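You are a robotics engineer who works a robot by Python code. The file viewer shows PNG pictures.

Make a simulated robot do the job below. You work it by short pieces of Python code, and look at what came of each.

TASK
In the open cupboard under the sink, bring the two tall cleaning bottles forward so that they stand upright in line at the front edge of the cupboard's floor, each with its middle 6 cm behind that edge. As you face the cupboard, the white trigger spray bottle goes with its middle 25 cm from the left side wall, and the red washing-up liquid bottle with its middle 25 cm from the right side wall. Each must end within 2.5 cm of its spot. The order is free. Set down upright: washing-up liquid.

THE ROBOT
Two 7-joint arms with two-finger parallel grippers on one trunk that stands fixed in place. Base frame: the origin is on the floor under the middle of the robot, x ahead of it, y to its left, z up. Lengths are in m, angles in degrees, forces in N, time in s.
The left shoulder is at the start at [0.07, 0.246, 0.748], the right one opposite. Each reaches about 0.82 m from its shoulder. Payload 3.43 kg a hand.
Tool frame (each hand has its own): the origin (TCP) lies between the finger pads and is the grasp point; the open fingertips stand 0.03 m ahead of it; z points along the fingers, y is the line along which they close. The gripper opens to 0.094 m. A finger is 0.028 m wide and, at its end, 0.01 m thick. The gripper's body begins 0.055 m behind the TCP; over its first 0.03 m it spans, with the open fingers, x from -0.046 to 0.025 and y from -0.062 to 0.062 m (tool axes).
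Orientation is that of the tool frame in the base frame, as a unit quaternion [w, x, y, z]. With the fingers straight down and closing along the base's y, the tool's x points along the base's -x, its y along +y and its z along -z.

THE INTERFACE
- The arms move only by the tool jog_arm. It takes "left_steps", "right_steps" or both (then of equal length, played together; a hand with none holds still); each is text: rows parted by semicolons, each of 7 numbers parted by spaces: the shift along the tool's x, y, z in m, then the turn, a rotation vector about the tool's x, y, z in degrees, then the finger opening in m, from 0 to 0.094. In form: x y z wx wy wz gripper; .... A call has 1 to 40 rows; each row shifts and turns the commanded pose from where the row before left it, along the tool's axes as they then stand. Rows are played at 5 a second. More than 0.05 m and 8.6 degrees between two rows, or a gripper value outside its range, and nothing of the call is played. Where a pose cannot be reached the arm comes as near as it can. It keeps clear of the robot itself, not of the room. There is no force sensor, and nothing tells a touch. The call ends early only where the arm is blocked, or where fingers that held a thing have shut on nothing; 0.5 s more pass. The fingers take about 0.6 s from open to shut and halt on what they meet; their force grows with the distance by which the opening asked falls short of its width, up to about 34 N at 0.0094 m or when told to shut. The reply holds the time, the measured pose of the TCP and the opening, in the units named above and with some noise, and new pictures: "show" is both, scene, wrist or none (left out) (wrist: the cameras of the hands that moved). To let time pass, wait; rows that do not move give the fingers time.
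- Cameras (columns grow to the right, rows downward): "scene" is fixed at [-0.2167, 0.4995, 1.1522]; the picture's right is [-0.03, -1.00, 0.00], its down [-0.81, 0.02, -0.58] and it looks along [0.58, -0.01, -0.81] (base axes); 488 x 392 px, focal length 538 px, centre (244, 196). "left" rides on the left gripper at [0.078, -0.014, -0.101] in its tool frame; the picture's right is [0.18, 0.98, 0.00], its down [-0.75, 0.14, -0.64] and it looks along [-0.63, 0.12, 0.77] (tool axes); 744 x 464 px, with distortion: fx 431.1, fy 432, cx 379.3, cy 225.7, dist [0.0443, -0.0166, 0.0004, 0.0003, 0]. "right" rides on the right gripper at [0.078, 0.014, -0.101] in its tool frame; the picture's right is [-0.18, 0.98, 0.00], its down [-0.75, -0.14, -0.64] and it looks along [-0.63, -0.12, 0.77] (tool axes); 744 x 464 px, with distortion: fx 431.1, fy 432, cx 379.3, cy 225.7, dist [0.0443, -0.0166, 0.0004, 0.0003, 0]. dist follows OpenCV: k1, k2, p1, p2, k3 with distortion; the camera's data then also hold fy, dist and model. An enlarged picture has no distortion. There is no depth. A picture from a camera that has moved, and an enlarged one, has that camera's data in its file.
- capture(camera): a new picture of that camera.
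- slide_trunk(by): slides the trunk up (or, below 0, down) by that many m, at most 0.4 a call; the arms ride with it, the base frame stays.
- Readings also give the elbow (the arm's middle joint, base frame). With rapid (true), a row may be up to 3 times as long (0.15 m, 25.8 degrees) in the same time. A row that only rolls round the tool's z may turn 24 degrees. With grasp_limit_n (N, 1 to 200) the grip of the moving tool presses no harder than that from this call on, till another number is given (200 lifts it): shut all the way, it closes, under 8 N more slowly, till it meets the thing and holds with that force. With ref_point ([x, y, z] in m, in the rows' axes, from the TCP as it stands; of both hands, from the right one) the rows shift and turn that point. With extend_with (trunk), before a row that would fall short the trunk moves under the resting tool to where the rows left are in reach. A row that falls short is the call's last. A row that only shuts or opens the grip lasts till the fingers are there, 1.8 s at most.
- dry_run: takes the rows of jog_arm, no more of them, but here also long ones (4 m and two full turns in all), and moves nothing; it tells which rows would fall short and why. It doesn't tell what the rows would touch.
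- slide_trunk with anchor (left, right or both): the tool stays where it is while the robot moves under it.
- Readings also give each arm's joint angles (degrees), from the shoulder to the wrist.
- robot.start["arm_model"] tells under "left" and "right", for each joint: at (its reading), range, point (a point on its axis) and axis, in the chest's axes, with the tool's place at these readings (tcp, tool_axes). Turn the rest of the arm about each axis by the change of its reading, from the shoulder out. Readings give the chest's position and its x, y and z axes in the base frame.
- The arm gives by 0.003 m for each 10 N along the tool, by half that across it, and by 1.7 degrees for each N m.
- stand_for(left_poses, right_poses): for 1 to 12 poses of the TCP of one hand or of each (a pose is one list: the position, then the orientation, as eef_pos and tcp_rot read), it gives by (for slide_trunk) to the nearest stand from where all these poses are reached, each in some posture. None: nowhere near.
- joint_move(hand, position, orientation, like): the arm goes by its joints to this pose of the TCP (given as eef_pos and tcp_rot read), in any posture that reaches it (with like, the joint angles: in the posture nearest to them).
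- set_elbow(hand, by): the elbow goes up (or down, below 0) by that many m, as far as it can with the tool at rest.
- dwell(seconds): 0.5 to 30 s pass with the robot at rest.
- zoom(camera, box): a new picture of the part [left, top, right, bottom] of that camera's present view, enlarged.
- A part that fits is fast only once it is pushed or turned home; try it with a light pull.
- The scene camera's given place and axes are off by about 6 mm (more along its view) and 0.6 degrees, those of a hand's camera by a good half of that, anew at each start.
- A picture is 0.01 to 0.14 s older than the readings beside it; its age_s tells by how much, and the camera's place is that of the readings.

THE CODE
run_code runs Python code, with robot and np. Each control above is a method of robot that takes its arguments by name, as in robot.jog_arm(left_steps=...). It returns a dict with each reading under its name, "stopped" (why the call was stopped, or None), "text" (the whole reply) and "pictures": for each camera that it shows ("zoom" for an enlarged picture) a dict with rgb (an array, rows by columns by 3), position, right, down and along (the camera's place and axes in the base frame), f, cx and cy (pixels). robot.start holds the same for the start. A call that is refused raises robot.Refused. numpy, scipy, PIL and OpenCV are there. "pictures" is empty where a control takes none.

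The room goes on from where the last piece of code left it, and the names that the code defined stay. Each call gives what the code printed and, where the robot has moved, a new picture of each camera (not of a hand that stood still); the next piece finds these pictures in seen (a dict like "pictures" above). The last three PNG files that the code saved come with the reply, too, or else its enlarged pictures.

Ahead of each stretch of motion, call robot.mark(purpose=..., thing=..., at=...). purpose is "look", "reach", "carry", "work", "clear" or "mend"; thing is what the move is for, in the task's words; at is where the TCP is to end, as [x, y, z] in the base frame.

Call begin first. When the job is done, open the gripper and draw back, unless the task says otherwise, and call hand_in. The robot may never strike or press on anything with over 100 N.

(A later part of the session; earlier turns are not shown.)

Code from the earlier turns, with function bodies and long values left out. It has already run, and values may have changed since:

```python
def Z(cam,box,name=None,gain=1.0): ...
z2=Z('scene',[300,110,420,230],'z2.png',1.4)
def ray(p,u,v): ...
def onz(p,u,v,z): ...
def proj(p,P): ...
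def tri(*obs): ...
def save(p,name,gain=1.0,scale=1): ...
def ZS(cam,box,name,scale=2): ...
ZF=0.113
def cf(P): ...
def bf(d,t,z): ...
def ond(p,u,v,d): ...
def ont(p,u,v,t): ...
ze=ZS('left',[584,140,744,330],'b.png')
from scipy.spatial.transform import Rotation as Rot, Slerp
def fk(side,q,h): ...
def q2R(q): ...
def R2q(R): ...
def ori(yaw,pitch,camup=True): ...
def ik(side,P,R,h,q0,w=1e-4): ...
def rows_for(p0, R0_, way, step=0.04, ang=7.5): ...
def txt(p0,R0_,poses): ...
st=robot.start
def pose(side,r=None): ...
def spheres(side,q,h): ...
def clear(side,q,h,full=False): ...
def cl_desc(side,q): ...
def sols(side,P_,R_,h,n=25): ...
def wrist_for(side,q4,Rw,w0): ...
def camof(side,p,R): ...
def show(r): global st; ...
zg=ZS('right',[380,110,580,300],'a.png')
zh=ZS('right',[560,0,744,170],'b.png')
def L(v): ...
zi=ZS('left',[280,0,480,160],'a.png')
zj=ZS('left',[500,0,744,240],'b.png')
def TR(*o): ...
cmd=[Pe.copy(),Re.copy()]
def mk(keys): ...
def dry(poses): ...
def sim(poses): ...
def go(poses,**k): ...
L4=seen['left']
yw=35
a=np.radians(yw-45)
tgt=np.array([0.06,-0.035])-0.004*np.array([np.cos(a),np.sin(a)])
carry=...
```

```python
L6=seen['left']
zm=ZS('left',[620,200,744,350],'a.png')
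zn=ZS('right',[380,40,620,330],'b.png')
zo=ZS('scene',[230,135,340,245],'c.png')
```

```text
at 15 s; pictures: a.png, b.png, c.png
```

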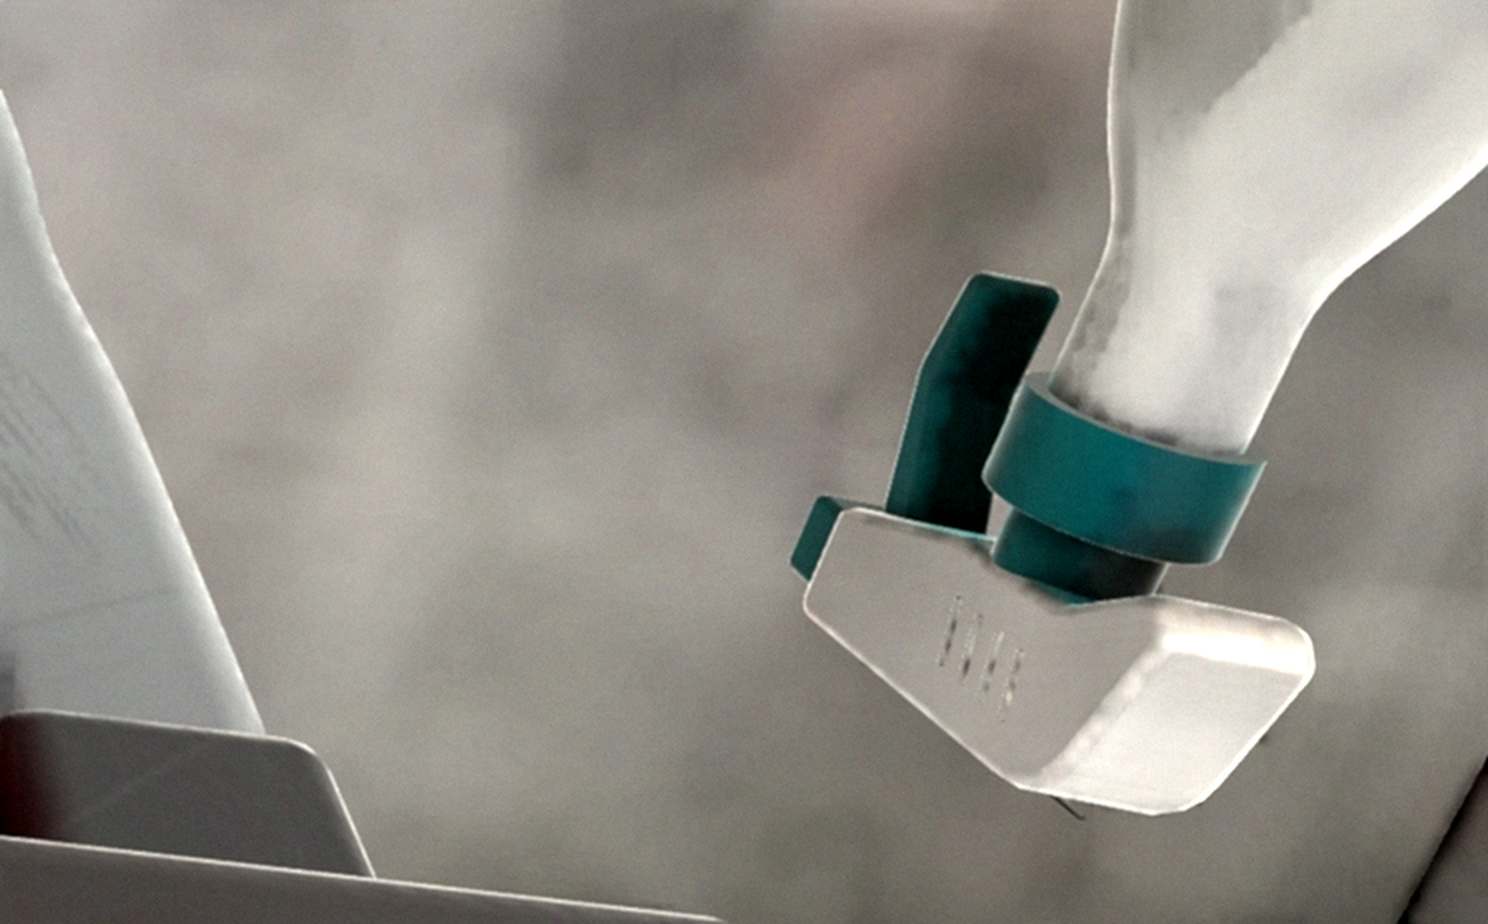

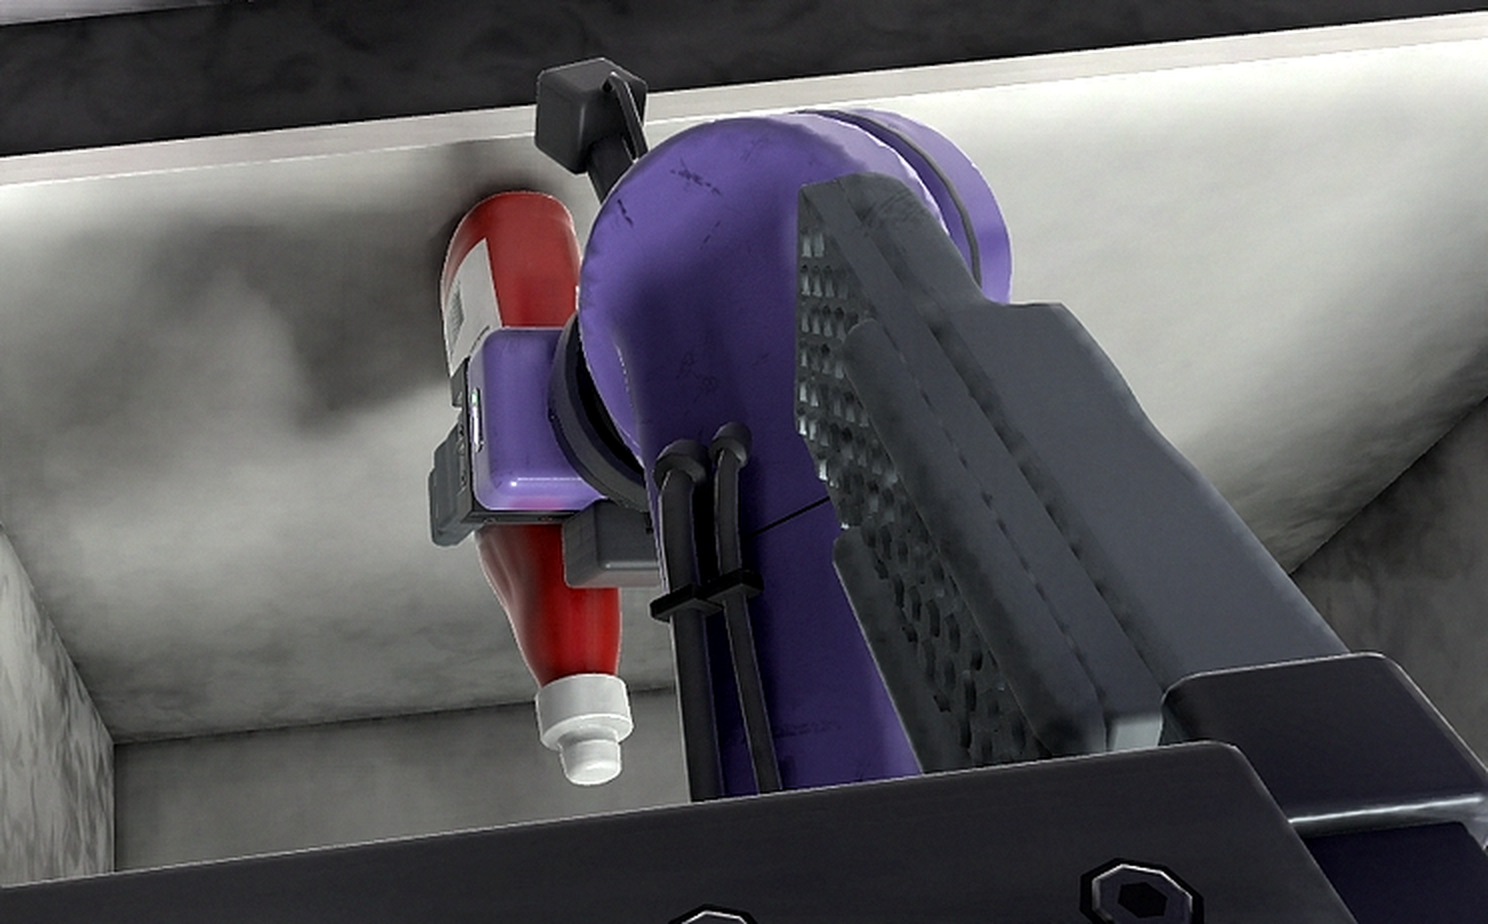

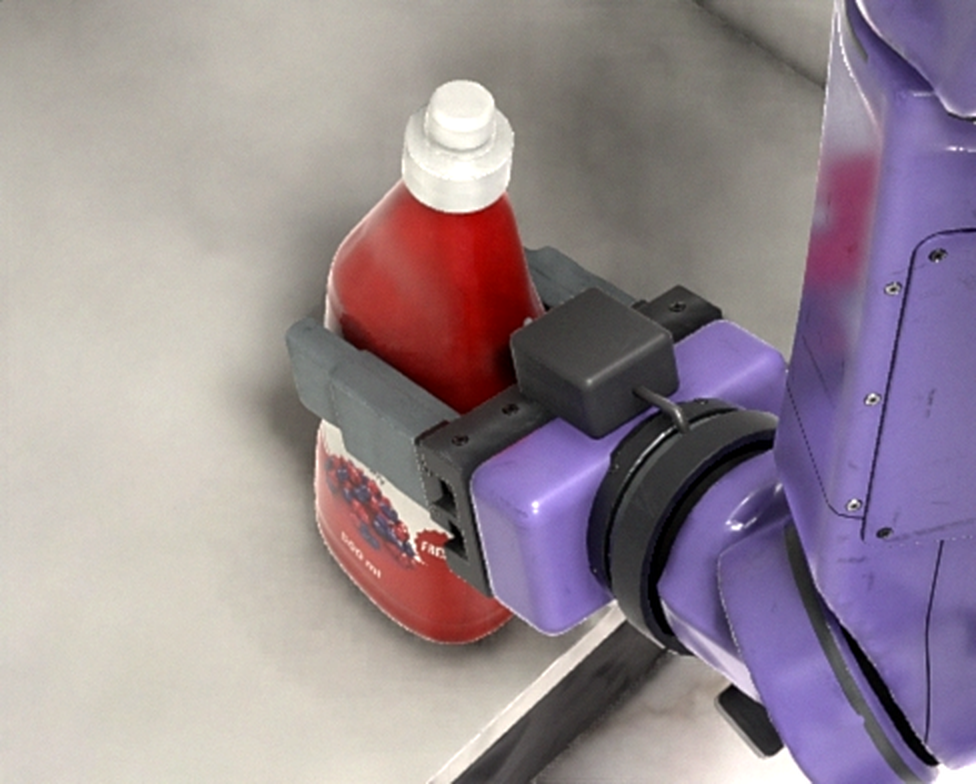

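```python
print('red top',TR((zn,594,768),(zo,462,104)), cf(onz(zn,594/2,768/2,0.34)))
print('red label bottom',cf(onz(zn,485/2,237/2,0.136)),'expected',np.array([0.06,-0.035])+Rot.from_euler('z',-10,degrees=True).as_matrix()[:2,:2]@[0.3865-0.414,0.0483-0.0643])
print('near',cf(onz(zn,525/2,191/2,0.12)),'edge',cf(onz(zn,500/2,135/2,ZF)))
print('white collar',TR((zj,746,688),(zm,1125,475)))
print('head rear low',TR((zj,776,765),(zm,1165,640)))
print('label top near',TR((zj,943,123),(ze,1484,428)))
for z in [0.322,0.325,0.328]:print(cf(onz(zm,1125/2,475/2,z)))
```

```text
red top (array([ 0.0533, -0.041 ,  0.343 ]), array([0.0032, 0.0032])) [ 0.0546 -0.0384  0.34  ]
red label bottom [ 0.0286 -0.0462  0.136 ] expected [ 0.0301 -0.046 ]
near [ 0.0234 -0.029   0.12  ] edge [ 0.0012 -0.0385  0.113 ]
white collar (array([0.3626, 0.2801, 0.3252]), array([0.0004, 0.0004]))
head rear low (array([0.3336, 0.2767, 0.3399]), array([0.0011, 0.0011]))
label top near (array([0.3083, 0.2564, 0.1963]), array([0.0016, 0.0016]))
[0.353  0.2736 0.322 ]
[0.3626 0.2805 0.325 ]
[0.3722 0.2874 0.328 ]
at 15 s; pictures: none, as the robot has not moved
```

```python
r=go([(bf(*tgt,z),ori(yw,20,False),0.0) for z in (0.226,0.223,0.2215)])
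def selfd(q,h):
    A=spheres('left',q,h);B=spheres('right',np.array(st['right_joint angles']),h)
    return min((round(float(np.linalg.norm(a[0]-b[0])-a[1]-b[1]),3),a[2],b[2]) for a in A for b in B)
def sim(poses):
    q=np.array(st['left_joint angles']);h=st['chest position'][2]
    for P_,R_,g in poses:
        q,e=ik('left',P_,R_,h,q);print(cf(P_),q.round(0),round(e,4),clear('left',q,h),selfd(q,h),[botd(P_,R_,g,*b) for b in BOT])
def botd(P_,R_,g,c,yaw,a,b):
    # plan-view gap between fingers/body and a bottle's outline
    th=np.linspace(0,2*np.pi,120);o=np.c_[a*np.sign(np.cos(th))*abs(np.cos(th))**.75,b*np.sign(np.sin(th))*abs(np.sin(th))**.75]
    o=o@Rot.from_euler('z',yaw-45,degrees=True).as_matrix()[:2,:2].T+c
    pts=[[x,s*(g/2+k),z] for x in(-.014,.014) for s in(-1,1) for k in(0,0.012) for z in np.linspace(-.055,.03,9)]+[[0,y,-.055] for y in np.linspace(-.062,.062,9)]+[[.085,-.014,-.085]]
    Q=np.array([cf(P_+R_@p)[:2] for p in pts])
    return round(float(np.linalg.norm(Q[:,None]-o[None],axis=2).min()),3)
BOT=[(np.array([0.06,-0.035]),35,0.04,0.027),(np.array([0.352,0.275]),45,0.05,0.033)]
G=0.094
back=mk([(0,*tgt,0.2215,35,20,G),(1,0.040,-0.0315,0.2215,35,20,G),(2,0.005,-0.0253,0.2215,35,20,G),(3,-0.024,-0.012,0.22,35,20,G),(4,-0.032,0.018,0.217,36,20,G),(5,-0.028,0.055,0.215,38,20,G),(6,-0.014,0.095,0.215,40,20.5,G),(8,0.03,0.17,0.215,43,22,G),(10,0.09,0.23,0.215,45,23,G),(12,0.165,0.267,0.213,45,24,G),(14,0.22,0.275,0.21,45,24,G)])
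dry(back);sim(back)
```

```text
stopped None
time: 16.3
left_eef_pos: [0.4651, 0.4167, 0.2225]
left_tcp_rot: [0.545, -0.247, 0.782, 0.173]
left_grip_width: 0.0534
left_joint angles: [119.9, 11.6, -8.1, 125.9, -6.8, 90.1, -22.9]
left_elbow: [0.3323, 0.3065, 0.6234]
right_eef_pos: [0.2971, 0.1431, 0.431]
right_tcp_rot: [0.165, -0.432, 0.882, 0.096]
right_grip_width: 0.094
right_joint angles: [158.2, -3.5, 66.7, 113.8, 132.7, 42.4, -155.1]
right_elbow: [0.1883, -0.2021, 0.7711]
left joints allow a turn about the tool's z of: [70.0, -260.0]
trunk travel left (down, up): [-0.088, 0.752]
chest position: [-0.0004, -0.0005, 0.5088]
chest axes: [[1.0, 0.0001, -0.0002], [-0.0001, 1.0, -0.0002], [0.0002, 0.0002, 1.0]]
left cf [ 0.0565 -0.0342  0.2225] elbow [-0.1153 -0.0182  0.6234] (0.065, 'counter', 'upper')
right cf [-0.2557 -0.1089  0.431 ] elbow [-0.5768 -0.2761  0.7711] (0.027, 'rdoor', 'elb')
err [0.0005 0.0001 0.001 ] [-0.1314  0.2281  0.0338]
every row is in reach
[ 0.04   -0.0315  0.2215] [119.  10.  -7. 128.  -7.  94. -23.] 0.0 (0.07, 'counter', 'upper') (0.048, 'upper', 'body') [0.02, 0.324]
[ 0.005  -0.0253  0.2215] [118.   7.  -6. 133.  -7. 100. -23.] 0.0 (0.079, 'counter', 'upper') (0.038, 'upper', 'body') [0.022, 0.346]
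[-0.024 -0.012  0.22 ] [115.   4.  -5. 137.  -7. 107. -21.] 0.0 (0.085, 'floor', 'finger') (0.027, 'upper', 'body') [0.029, 0.36]
[-0.032  0.018  0.217] [112.   3.  -8. 139. -11. 111. -18.] 0.0 (0.082, 'floor', 'finger') (0.024, 'upper', 'body') [0.027, 0.35]
[-0.028  0.055  0.215] [110.   5. -13. 140. -14. 113. -15.] 0.0 (0.08, 'floor', 'finger') (0.026, 'upper', 'body') [0.028, 0.329]
[-0.014  0.095  0.215] [108.   8. -20. 140. -19. 113. -10.] 0.0 (0.08, 'floor', 'finger') (0.035, 'upper', 'body') [0.047, 0.301]
[0.0058 0.1339 0.215 ] [107.  11. -27. 138. -25. 110.  -6.] 0.0 (0.079, 'floor', 'finger') (0.046, 'upper', 'body') [0.08, 0.271]
[0.03  0.17  0.215] [107.  15. -33. 134. -29. 106.  -1.] 0.0 (0.079, 'floor', 'finger') (0.059, 'upper', 'body') [0.117, 0.241]
[0.058  0.2026 0.215 ] [107.  19. -39. 129. -31. 100.   3.] 0.0 (0.067, 'floor', 'cam') (0.068, 'upper', 'body') [0.15, 0.21]
[0.09  0.23  0.215] [107.  23. -43. 122. -33.  94.   8.] 0.0 (0.047, 'floor', 'cam') (0.077, 'upper', 'body') [0.175, 0.179]
[0.1279 0.2526 0.2143] [107.  27. -45. 114. -35.  86.  13.] 0.0 (0.035, 'floor', 'cam') (0.085, 'upper', 'body') [0.199, 0.142]
[0.165 0.267 0.213] [107.  30. -46. 106. -35.  79.  17.] 0.0 (0.034, 'floor', 'cam') (0.091, 'upper', 'body') [0.219, 0.109]
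[0.1948 0.2726 0.2116] [106.  32. -46.  99. -35.  73.  20.] 0.0 (0.033, 'floor', 'cam') (0.094, 'upper', 'body') [0.232, 0.082]
[0.22  0.275 0.21 ] [106.  34. -45.  93. -34.  68.  22.] 0.0 (0.031, 'floor', 'cam') (0.096, 'upper', 'body') [0.242, 0.06]
at 16 s; pictures: scene, left
```

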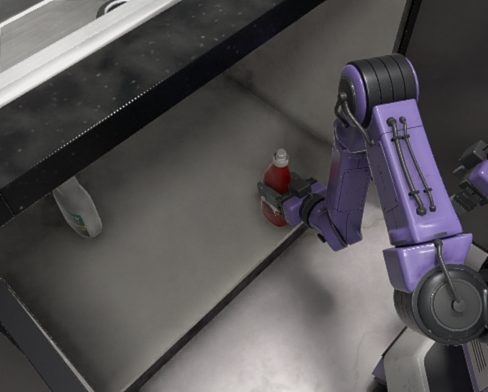

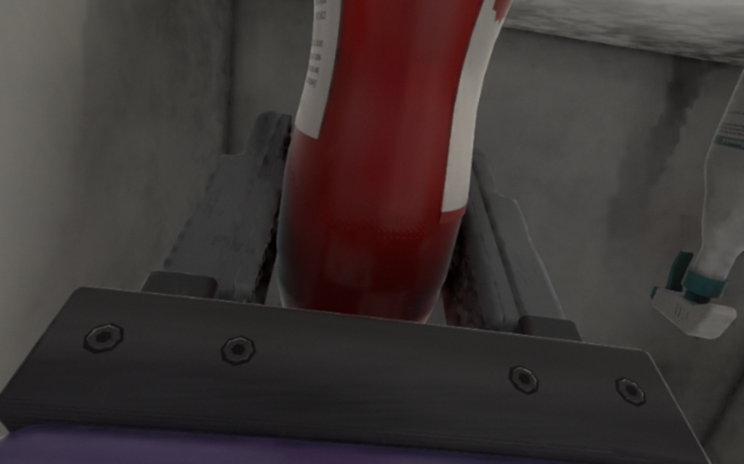

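```python
back=mk([(0,*tgt,0.2215,35,20,G),(1,0.040,-0.0315,0.2215,35,20,G),(2,0.008,-0.0258,0.2215,35,20,G),(3,-0.020,-0.019,0.221,35,20,G),(4,-0.031,-0.004,0.219,35,20,G),(5,-0.033,0.022,0.217,36,20,G),(6,-0.029,0.056,0.215,38,20,G),(7,-0.014,0.095,0.215,40,20.5,G),(9,0.03,0.17,0.215,43,22,G),(11,0.09,0.23,0.215,45,23,G),(13,0.165,0.267,0.213,45,24,G),(15,0.22,0.275,0.21,45,24,G)])
robot.mark(purpose='clear',thing='red washing-up liquid bottle',at=L(back[3][0]))
r=go([(cmd[0],cmd[1],G)]+back[:4])
if r['stopped'] is None and np.linalg.norm(np.array(r['left_eef_pos'])-cmd[0])<0.005:
    robot.mark(purpose='reach',thing='white trigger spray bottle',at=L(bf(0.345,0.275,0.205)))
    r=go(back[4:])
```

```text
stopped None
time: 18.0
left_eef_pos: [0.3816, 0.3756, 0.2188]
left_tcp_rot: [0.545, -0.247, 0.782, 0.172]
left_grip_width: 0.0938
left_joint angles: [114.8, 3.1, -5.2, 138.6, -8.2, 108.4, -20.3]
left_elbow: [0.347, 0.2655, 0.6003]
right_eef_pos: [0.2971, 0.1431, 0.431]
right_tcp_rot: [0.165, -0.432, 0.882, 0.096]
right_grip_width: 0.094
right_joint angles: [158.2, -3.5, 66.7, 113.8, 132.7, 42.5, -155.1]
right_elbow: [0.1883, -0.2021, 0.7711]
left joints allow a turn about the tool's z of: [50.0, -260.0]
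trunk travel left (down, up): [-0.088, 0.752]
chest position: [-0.0004, -0.0005, 0.5087]
chest axes: [[1.0, 0.0, -0.0001], [0.0, 1.0, -0.0001], [0.0001, 0.0001, 1.0]]
left cf [-0.0316 -0.0042  0.2188] elbow [-0.1339 -0.0576  0.6003] (0.085, 'floor', 'finger')
right cf [-0.2557 -0.1089  0.431 ] elbow [-0.5768 -0.2761  0.7711] (0.027, 'rdoor', 'elb')
err [-0.0006 -0.0002 -0.0002] [-0.0419  0.2563 -0.0289]
stopped None
time: 21.5
left_eef_pos: [0.3626, 0.7525, 0.209]
left_tcp_rot: [0.502, -0.321, 0.776, 0.208]
left_grip_width: 0.0938
left_joint angles: [105.9, 34.3, -44.9, 93.1, -34.1, 67.7, 22.3]
left_elbow: [0.2955, 0.4265, 0.5486]
right_eef_pos: [0.2971, 0.1431, 0.431]
right_tcp_rot: [0.165, -0.432, 0.882, 0.096]
right_grip_width: 0.094
right_joint angles: [158.2, -3.5, 66.7, 113.8, 132.7, 42.5, -155.1]
right_elbow: [0.1873, -0.202, 0.7718]
left joints allow a turn about the tool's z of: [360.0, -190.0]
trunk travel left (down, up): [-0.088, 0.752]
chest position: [-0.0004, -0.0005, 0.5084]
chest axes: [[1.0, 0.0, -0.0001], [0.0, 1.0, -0.0003], [0.0001, 0.0003, 1.0]]
left cf [0.2215 0.2757 0.209 ] elbow [-0.0565  0.0926  0.5486] (0.032, 'floor', 'cam')
right cf [-0.2557 -0.1089  0.431 ] elbow [-0.5774 -0.2753  0.7718] (0.027, 'rdoor', 'elb')
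err [ 0.0015  0.0007 -0.001 ] [0.019  0.1891 0.0419]
at 21 s; pictures: scene, left
```

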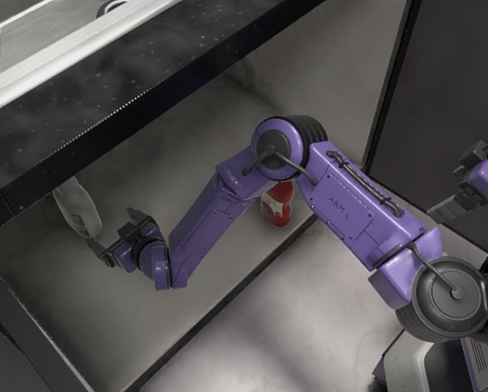

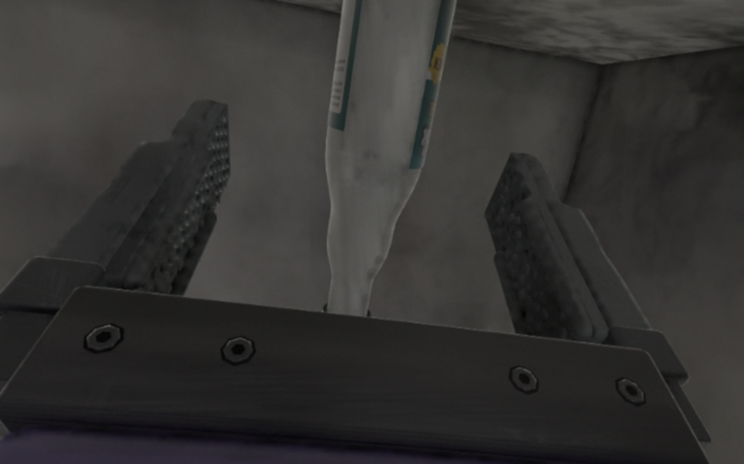

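```python
L7=seen['left']
zp=ZS('left',[250,0,530,330],'a.png')
zq=ZS('scene',[35,165,135,255],'b.png')
zr2=ZS('right',[380,40,620,330],'c.png')
```

```text
at 21 s; pictures: a.png, b.png, c.png
```

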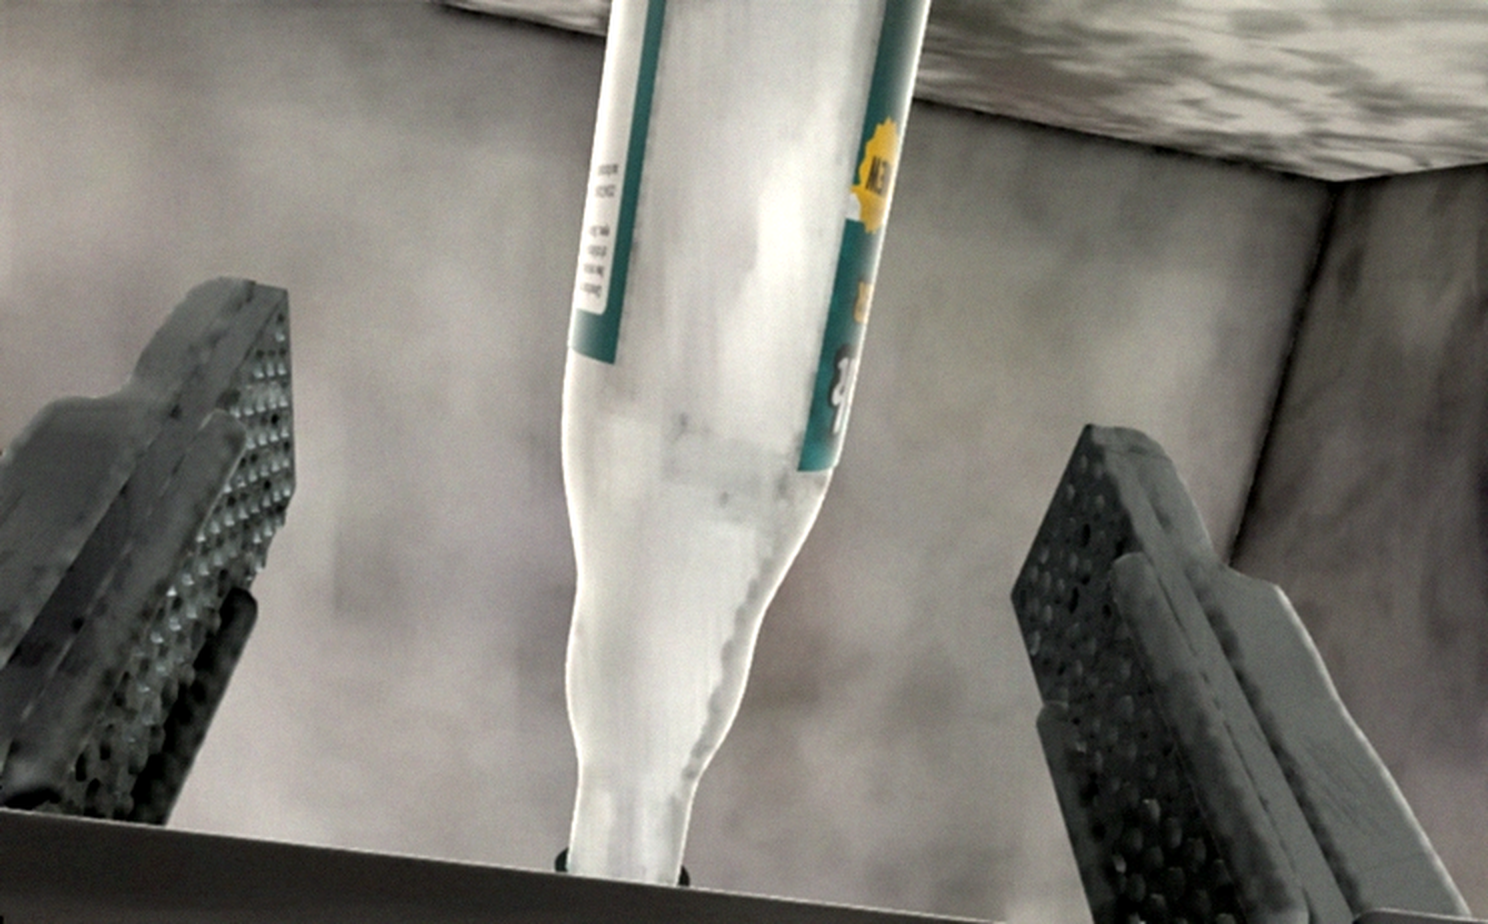

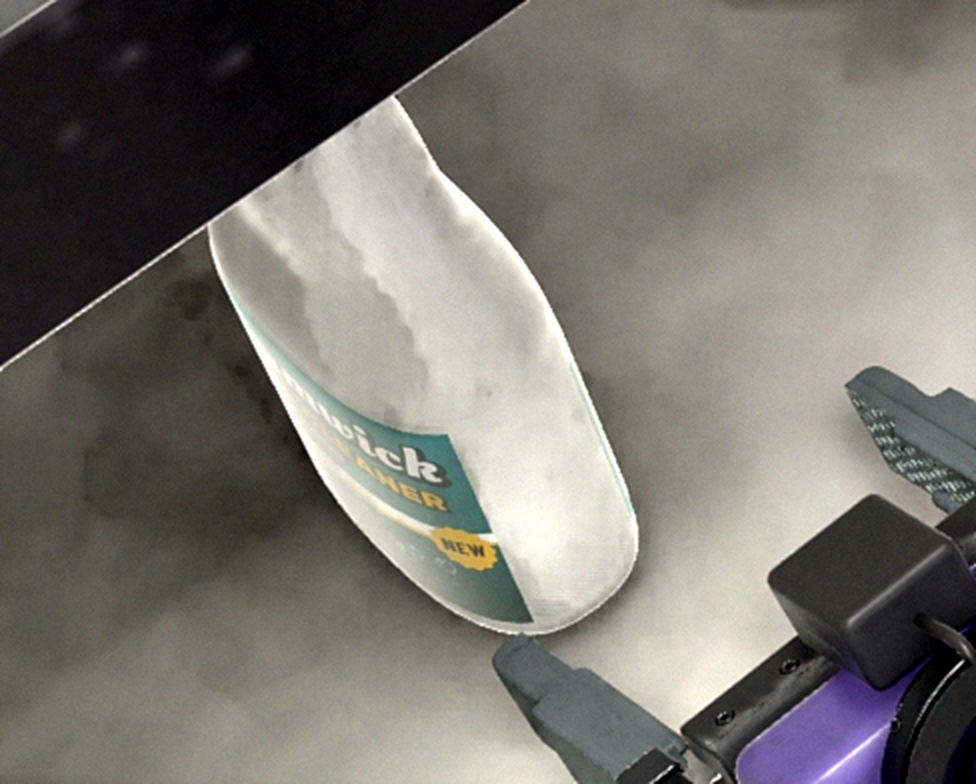

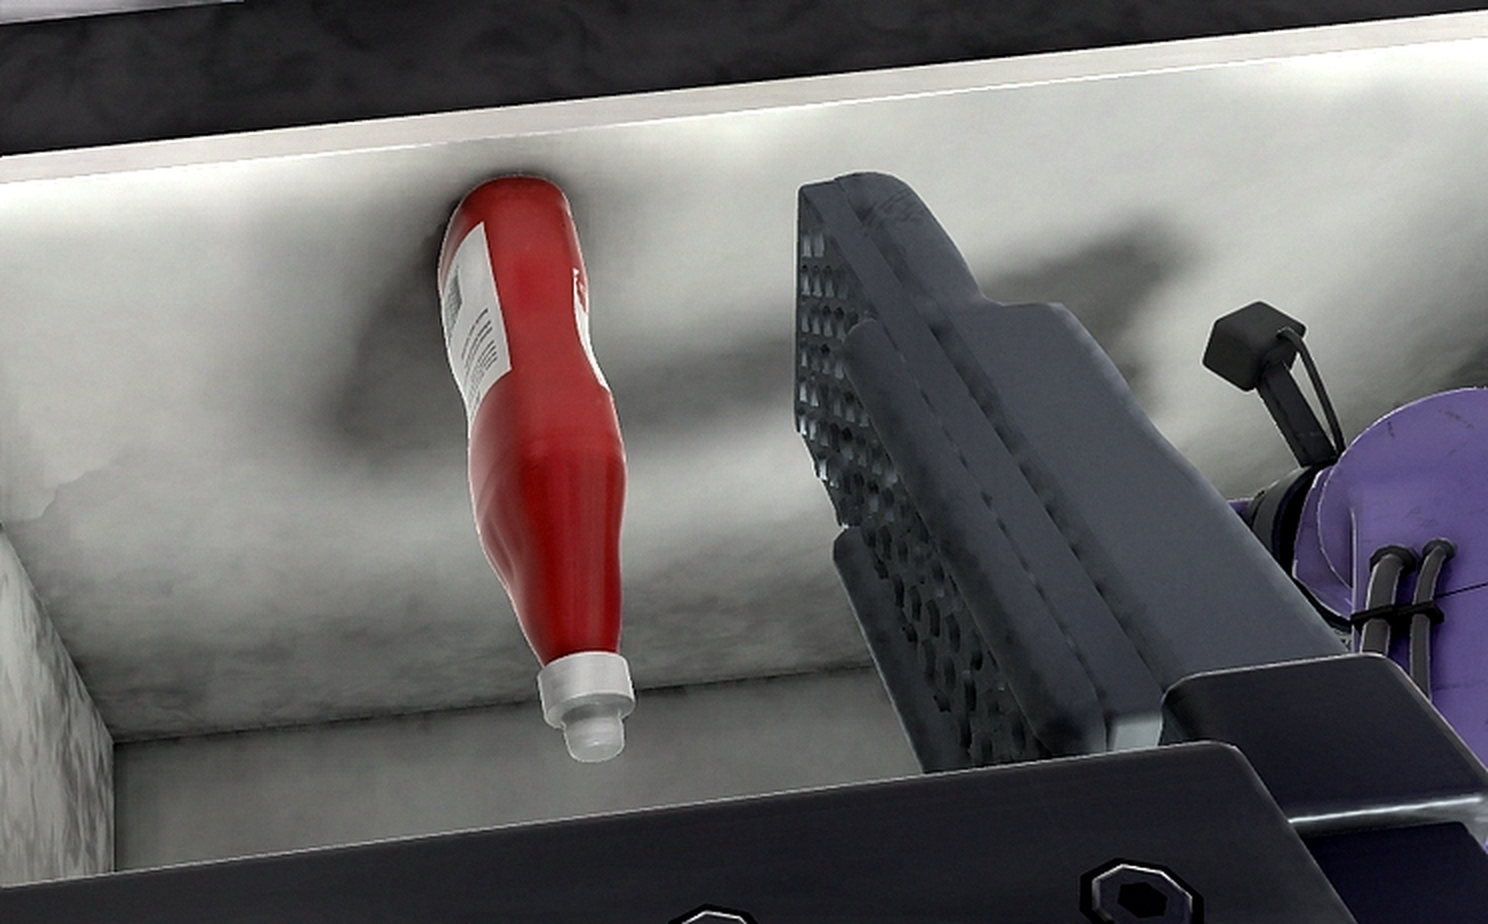

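```python
print('red top',cf(onz(zr2,597/2,746/2,0.3334)))
print('back label',TR((zj,943,123),(zp,615,363)))
print('front label',TR((zq,448,434),(zp,797,471)), cf(ond(zp,797/2,471/2,0.317)))
for a,b in [((610,0),(926,40)),((585,200),(882,240)),((562,430),(835,470)),((578,580),(765,610)),((566,690),(738,715)),((578,790),(692,805)),((555,862),(690,880))]:
    A=cf(ond(zp,a[0]/2,a[1]/2,0.348));B=cf(ond(zp,b[0]/2,b[1]/2,0.348));print((A+B)/2,B[1]-A[1])
print('collar on t',cf(ont(zj,746/2,688/2,0.278)),cf(ont(zm,1125/2,475/2,0.278)))
print('body on t',cf(ont(zj,(740+1098)/4,(165+195)/4,0.278)))
print('corner',TR((zp,1340,182),(zj,1328,52)))
```

```text
red top [ 0.0536 -0.0363  0.3334]
back label (array([0.3214, 0.2621, 0.1946]), array([0.0004, 0.0004]))
front label (array([0.312 , 0.2935, 0.2086]), array([0.0035, 0.0035])) [0.317  0.2976 0.2083]
[0.348  0.2819 0.1295] 0.060006551968272315
[0.348  0.2817 0.1658] 0.058815782556445706
[0.348  0.2823 0.2112] 0.05692147031092226
[0.348  0.2815 0.2425] 0.04033716944899668
[0.348  0.2811 0.267 ] 0.03792257066919197
[0.348  0.2807 0.2896] 0.025637072700992747
[0.348  0.2806 0.3079] 0.030905140091290972
collar on t [0.3593 0.278  0.325 ] [0.3592 0.278  0.3239]
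body on t [0.353  0.278  0.2006]
corner (array([0.5422, 0.5092, 0.1045]), array([0.0007, 0.0007]))
at 21 s; pictures: none, as the robot has not moved
```

```python
p0,R0_=pose('left',robot.start)
for a,b in [((1260,430),(150,293)),((1185,620),(210,275)),((1260,430),(135,243)),((1160,400),(210,275))]:
    X,e=tri((zh,a[0]/2,a[1]/2),(z2,*b));print(R0_.T@(X-p0),e)
for a,b in [((724,240),(1060,290)),((728,380),(930,430)),((724,480),(880,520))]:
    A=cf(ond(zj,a[0]/2,a[1]/2,0.358));B=cf(ond(zj,b[0]/2,b[1]/2,0.358));print((A+B)/2,(B[1]-A[1])*np.cos(np.radians(29)))
ps=mk([(0,0.22,0.275,0.21,45,24,G),(1,0.245,0.2785,0.208,45,23.5,G),(2,0.28,0.280,0.204,45,22.5,G),(4,0.338,0.280,0.2005,45,22,G),(5,0.347,0.280,0.20,45,22,G)])
BOT[1]=(np.array([0.357,0.28]),45,0.049,0.03)
dry(ps);sim(ps)
```

```text
[ 0.0995 -0.0122 -0.1152] [0.0003419852942842586, 0.0003419852942842241]
[ 0.0936 -0.0315 -0.1369] [0.011179784198270619, 0.011179784198270624]
[ 0.0908 -0.0102 -0.1219] [0.010595343978171108, 0.010595343978171063]
[ 0.0936 -0.0372 -0.1206] [0.0013499913760458442, 0.0013499913760458408]
[0.358  0.2811 0.2191] 0.07525786146724879
[0.358  0.2761 0.253 ] 0.047617348615705504
[0.358  0.2767 0.2763] 0.03749086328389497
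every row is in reach
[0.245  0.2785 0.208 ] [104.  37. -43.  87. -33.  64.  24.] 0.0 (0.028, 'floor', 'cam') (0.099, 'upper', 'body') [0.255, 0.045]
[0.28  0.28  0.204] [100.  40. -40.  76. -32.  57.  27.] 0.0 (0.022, 'floor', 'cam') (0.103, 'upper', 'body') [0.273, 0.024]
[0.3138 0.28   0.2018] [ 96.  43. -36.  65. -31.  50.  30.] 0.0 (0.019, 'floor', 'cam') (0.106, 'upper', 'body') [0.291, 0.017]
[0.338  0.28   0.2005] [ 92.  45. -33.  56. -31.  44.  34.] 0.0 (0.017, 'floor', 'cam') (0.108, 'upper', 'body') [0.305, 0.017]
[0.347 0.28  0.2  ] [ 89.  46. -31.  52. -32.  42.  36.] 0.0 (0.017, 'floor', 'cam') (0.108, 'upper', 'body') [0.311, 0.012]
at 21 s; pictures: scene
```

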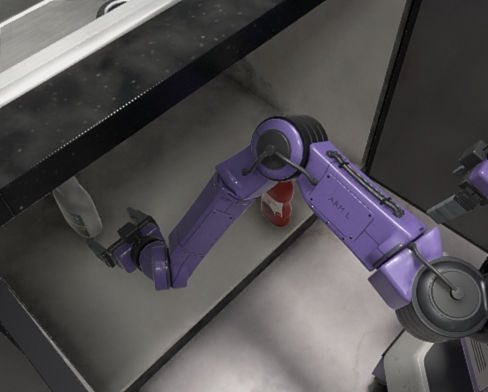

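```python
robot.mark(purpose='reach',thing='white trigger spray bottle',at=L(ps[-1][0]))
r=go(ps)
zs2=ZS('scene',[35,165,135,255],'b.png')
```

```text
stopped None
time: 22.9
left_eef_pos: [0.4487, 0.8443, 0.1998]
left_tcp_rot: [0.517, -0.316, 0.767, 0.213]
left_grip_width: 0.0938
left_joint angles: [89.9, 46.7, -30.6, 51.8, -32.6, 41.3, 35.8]
left_elbow: [0.2578, 0.4685, 0.4832]
right_eef_pos: [0.2971, 0.1432, 0.4311]
right_tcp_rot: [0.165, -0.432, 0.882, 0.096]
right_grip_width: 0.094
right_joint angles: [158.2, -3.4, 66.7, 113.8, 132.7, 42.5, -155.1]
right_elbow: [0.1873, -0.202, 0.7718]
left joints allow a turn about the tool's z of: [330.0, -180.0]
trunk travel left (down, up): [-0.088, 0.752]
chest position: [-0.0005, -0.0004, 0.5084]
chest axes: [[1.0, 0.0, -0.0001], [0.0, 1.0, -0.0003], [0.0001, 0.0003, 1.0]]
left cf [0.3473 0.2797 0.1998] elbow [-0.0534  0.149   0.4832] (0.018, 'floor', 'cam')
right cf [-0.2557 -0.1088  0.4311] elbow [-0.5774 -0.2753  0.7718] (0.027, 'rdoor', 'elb')
err [ 0.0003 -0.0003 -0.0002] [0.2015 0.0358 0.0813]
at 23 s; pictures: scene, left, b.png
```

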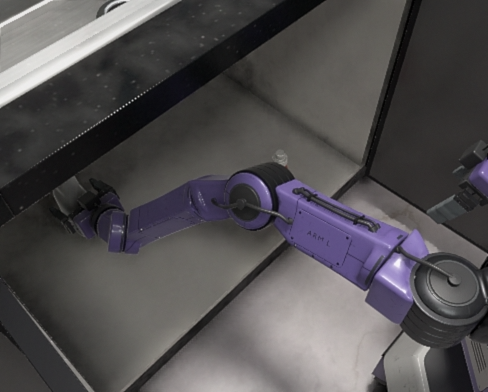

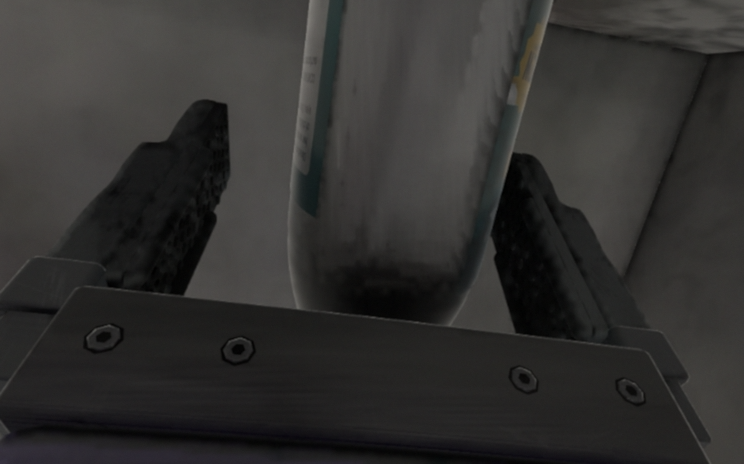

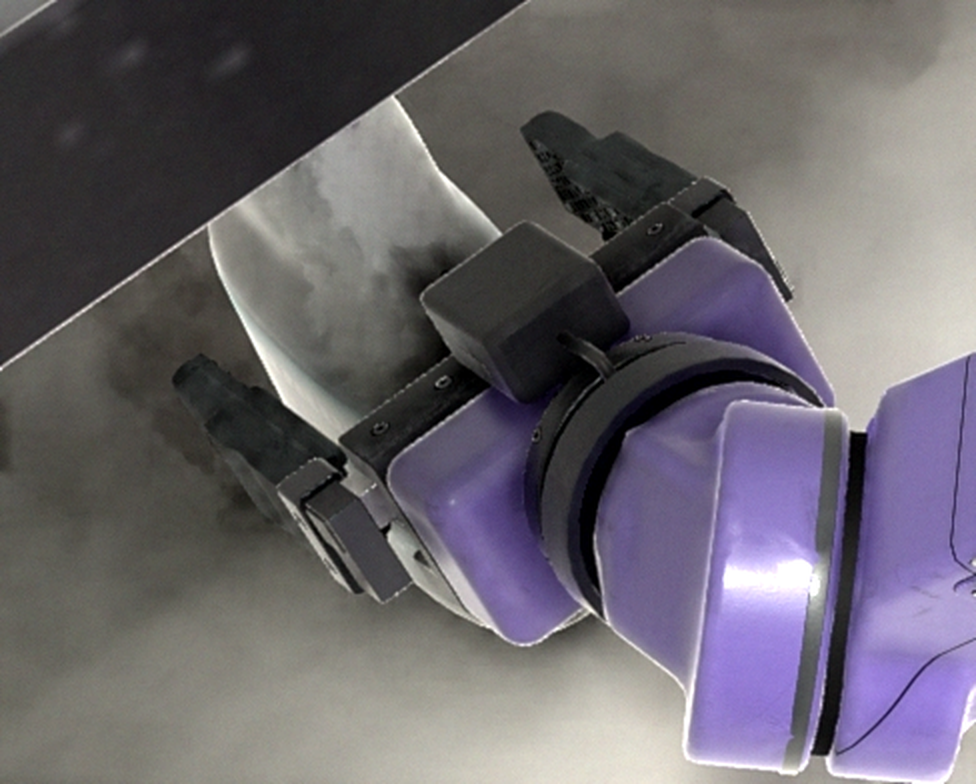

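```python
L8=seen['left']
print('back label',TR((zp,615,363),(L8,317*2,218*2)))
A=cf(ond(L8,292,180,0.345));B=cf(ond(L8,497,215,0.345));print((A+B)/2,B[1]-A[1])
r=go([(bf(0.347,0.2825,0.2),ori(45,22,False),0.075),(bf(0.347,0.2825,0.2),ori(45,22,False),0.0)],grasp_limit_n=28)
tw=np.array([0.051,0.247])
carry=mk([(0,0.347,0.2825,0.2,45,22,0),(1,0.346,0.2825,0.208,45,22,0),(2,0.336,0.282,0.221,45,22,0),(4,0.275,0.275,0.228,45,22,0),(9,0.098,0.253,0.228,45,22,0),(11,tw[0]+0.006,tw[1]+0.001,0.221,45,22,0),(13,*tw,0.209,45,22,0)])
dry(carry);sim(carry)
```

```text
back label (array([0.3149, 0.263 , 0.1945]), array([0.0008, 0.0008]))
[0.345  0.2848 0.1948] 0.06021528005777288
stopped None
time: 24.2
left_eef_pos: [0.4469, 0.8468, 0.2004]
left_tcp_rot: [0.517, -0.316, 0.767, 0.212]
left_grip_width: 0.0593
left_joint angles: [89.6, 47.1, -30.5, 51.3, -33.1, 41.3, 36.4]
left_elbow: [0.2556, 0.468, 0.4832]
right_eef_pos: [0.297, 0.1432, 0.431]
right_tcp_rot: [0.165, -0.432, 0.882, 0.096]
right_grip_width: 0.094
right_joint angles: [158.2, -3.5, 66.7, 113.8, 132.7, 42.5, -155.1]
right_elbow: [0.1873, -0.202, 0.7718]
left joints allow a turn about the tool's z of: [330.0, -180.0]
trunk travel left (down, up): [-0.088, 0.752]
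chest position: [-0.0005, -0.0005, 0.5084]
chest axes: [[1.0, 0.0003, 0.0], [-0.0003, 1.0, -0.0002], [0.0, 0.0002, 1.0]]
left cf [0.3478 0.2828 0.2004] elbow [-0.0553  0.1502  0.4832] (0.018, 'floor', 'cam')
right cf [-0.2557 -0.1088  0.431 ] elbow [-0.5774 -0.2753  0.7718] (0.027, 'rdoor', 'elb')
err [0.0008 0.0003 0.0004] [0.2893 0.0721 0.0222]
every row is in reach
[0.346  0.2825 0.208 ] [ 92.  47. -32.  54. -33.  42.  36.] 0.0 (0.025, 'floor', 'cam') (0.109, 'upper', 'body') [0.313, 0.001]
[0.336 0.282 0.221] [ 97.  45. -36.  60. -34.  45.  34.] 0.0 (0.038, 'floor', 'cam') (0.107, 'upper', 'body') [0.307, 0.0]
[0.31   0.2793 0.226 ] [102.  41. -41.  71. -33.  51.  30.] 0.0 (0.043, 'floor', 'cam') (0.105, 'upper', 'body') [0.289, 0.003]
[0.275 0.275 0.228] [106.  37. -44.  82. -33.  59.  26.] 0.0 (0.045, 'floor', 'cam') (0.101, 'upper', 'body') [0.266, 0.001]
[0.2398 0.2707 0.228 ] [107.  34. -46.  91. -33.  66.  23.] 0.0 (0.045, 'floor', 'cam') (0.096, 'upper', 'body') [0.246, 0.035]
[0.2014 0.266  0.228 ] [109.  31. -47. 100. -34.  74.  19.] 0.0 (0.045, 'floor', 'cam') (0.093, 'upper', 'body') [0.227, 0.074]
[0.1627 0.2611 0.228 ] [109.  28. -47. 109. -35.  81.  16.] 0.0 (0.045, 'floor', 'cam') (0.089, 'upper', 'body') [0.213, 0.112]
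[0.1272 0.2566 0.228 ] [108.  26. -47. 116. -36.  89.  12.] 0.0 (0.045, 'floor', 'cam') (0.085, 'upper', 'body') [0.203, 0.148]
[0.098 0.253 0.228] [108.  25. -46. 121. -37.  95.  10.] 0.0 (0.052, 'floor', 'cam') (0.082, 'upper', 'body') [0.198, 0.177]
[0.0726 0.2499 0.2256] [106.  24. -45. 125. -38. 101.   7.] 0.0 (0.063, 'floor', 'cam') (0.079, 'upper', 'body') [0.196, 0.203]
[0.057 0.248 0.221] [104.  24. -44. 127. -38. 105.   5.] 0.0 (0.068, 'sink', 'upper') (0.078, 'upper', 'body') [0.196, 0.219]
[0.0527 0.2473 0.2157] [103.  24. -43. 127. -38. 106.   4.] 0.0 (0.069, 'sink', 'upper') (0.078, 'upper', 'body') [0.196, 0.223]
[0.051 0.247 0.209] [102.  25. -42. 126. -37. 106.   4.] 0.0 (0.067, 'floor', 'cam') (0.079, 'upper', 'body') [0.196, 0.225]
at 24 s; pictures: scene, left
```

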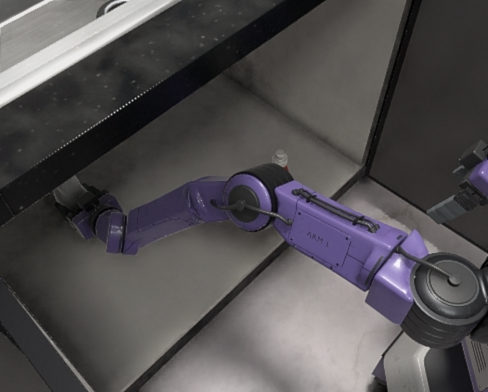

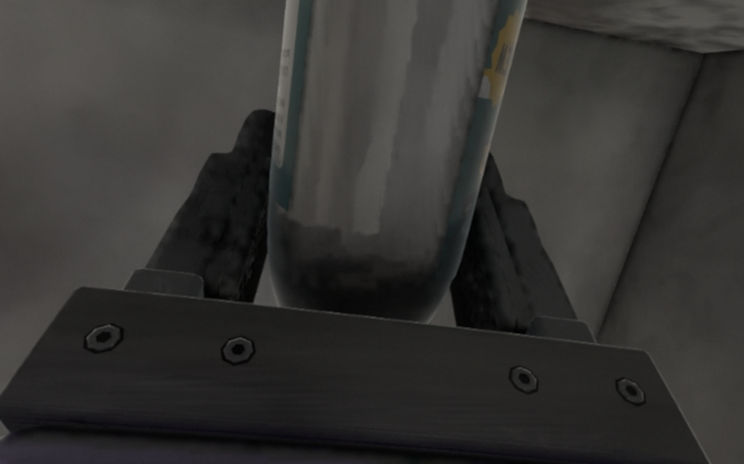

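```python
L9=seen['left']
tw=np.array([0.056,0.248])
carry=mk([(0,0.347,0.2825,0.2,45,22,0),(1,0.346,0.2825,0.208,45,22,0),(2,0.336,0.282,0.221,45,22,0),(4,0.275,0.275,0.228,45,22,0),(9,0.102,0.254,0.228,45,22,0),(11,tw[0]+0.006,tw[1]+0.001,0.221,45,22,0),(13,*tw,0.209,45,22,0)])
robot.mark(purpose='carry',thing='white trigger spray bottle',at=L(bf(*tw,0.2)))
r=go(carry)
zt=ZS('scene',[100,190,260,340],'a.png')
zu=ZS('right',[560,30,744,330],'b.png')
```

```text
stopped None
time: 27.7
left_eef_pos: [0.2659, 0.6156, 0.2085]
left_tcp_rot: [0.514, -0.319, 0.767, 0.212]
left_grip_width: 0.0593
left_joint angles: [104.7, 26.6, -42.1, 125.3, -38.8, 104.5, 2.4]
left_elbow: [0.3194, 0.3968, 0.5476]
right_eef_pos: [0.2976, 0.1431, 0.4312]
right_tcp_rot: [0.164, -0.432, 0.882, 0.096]
right_grip_width: 0.094
right_joint angles: [158.2, -3.3, 66.7, 113.8, 132.7, 42.6, -155.2]
right_elbow: [0.1873, -0.202, 0.7718]
left joints allow a turn about the tool's z of: [110.0, -200.0]
trunk travel left (down, up): [-0.088, 0.752]
chest position: [-0.0003, -0.0001, 0.5084]
chest axes: [[1.0, 0.0, -0.0006], [0.0, 1.0, -0.0013], [0.0006, 0.0013, 1.0]]
left cf [0.0563 0.2473 0.2085] elbow [-0.0606  0.0547  0.5476] (0.064, 'floor', 'cam')
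right cf [-0.2554 -0.1092  0.4312] elbow [-0.5774 -0.2753  0.7718] (0.027, 'rdoor', 'elb')
err [ 0.0003 -0.0007 -0.0005] [ 0.0026  0.4092 -0.1676]
at 28 s; pictures: scene, left, a.png, b.png
```

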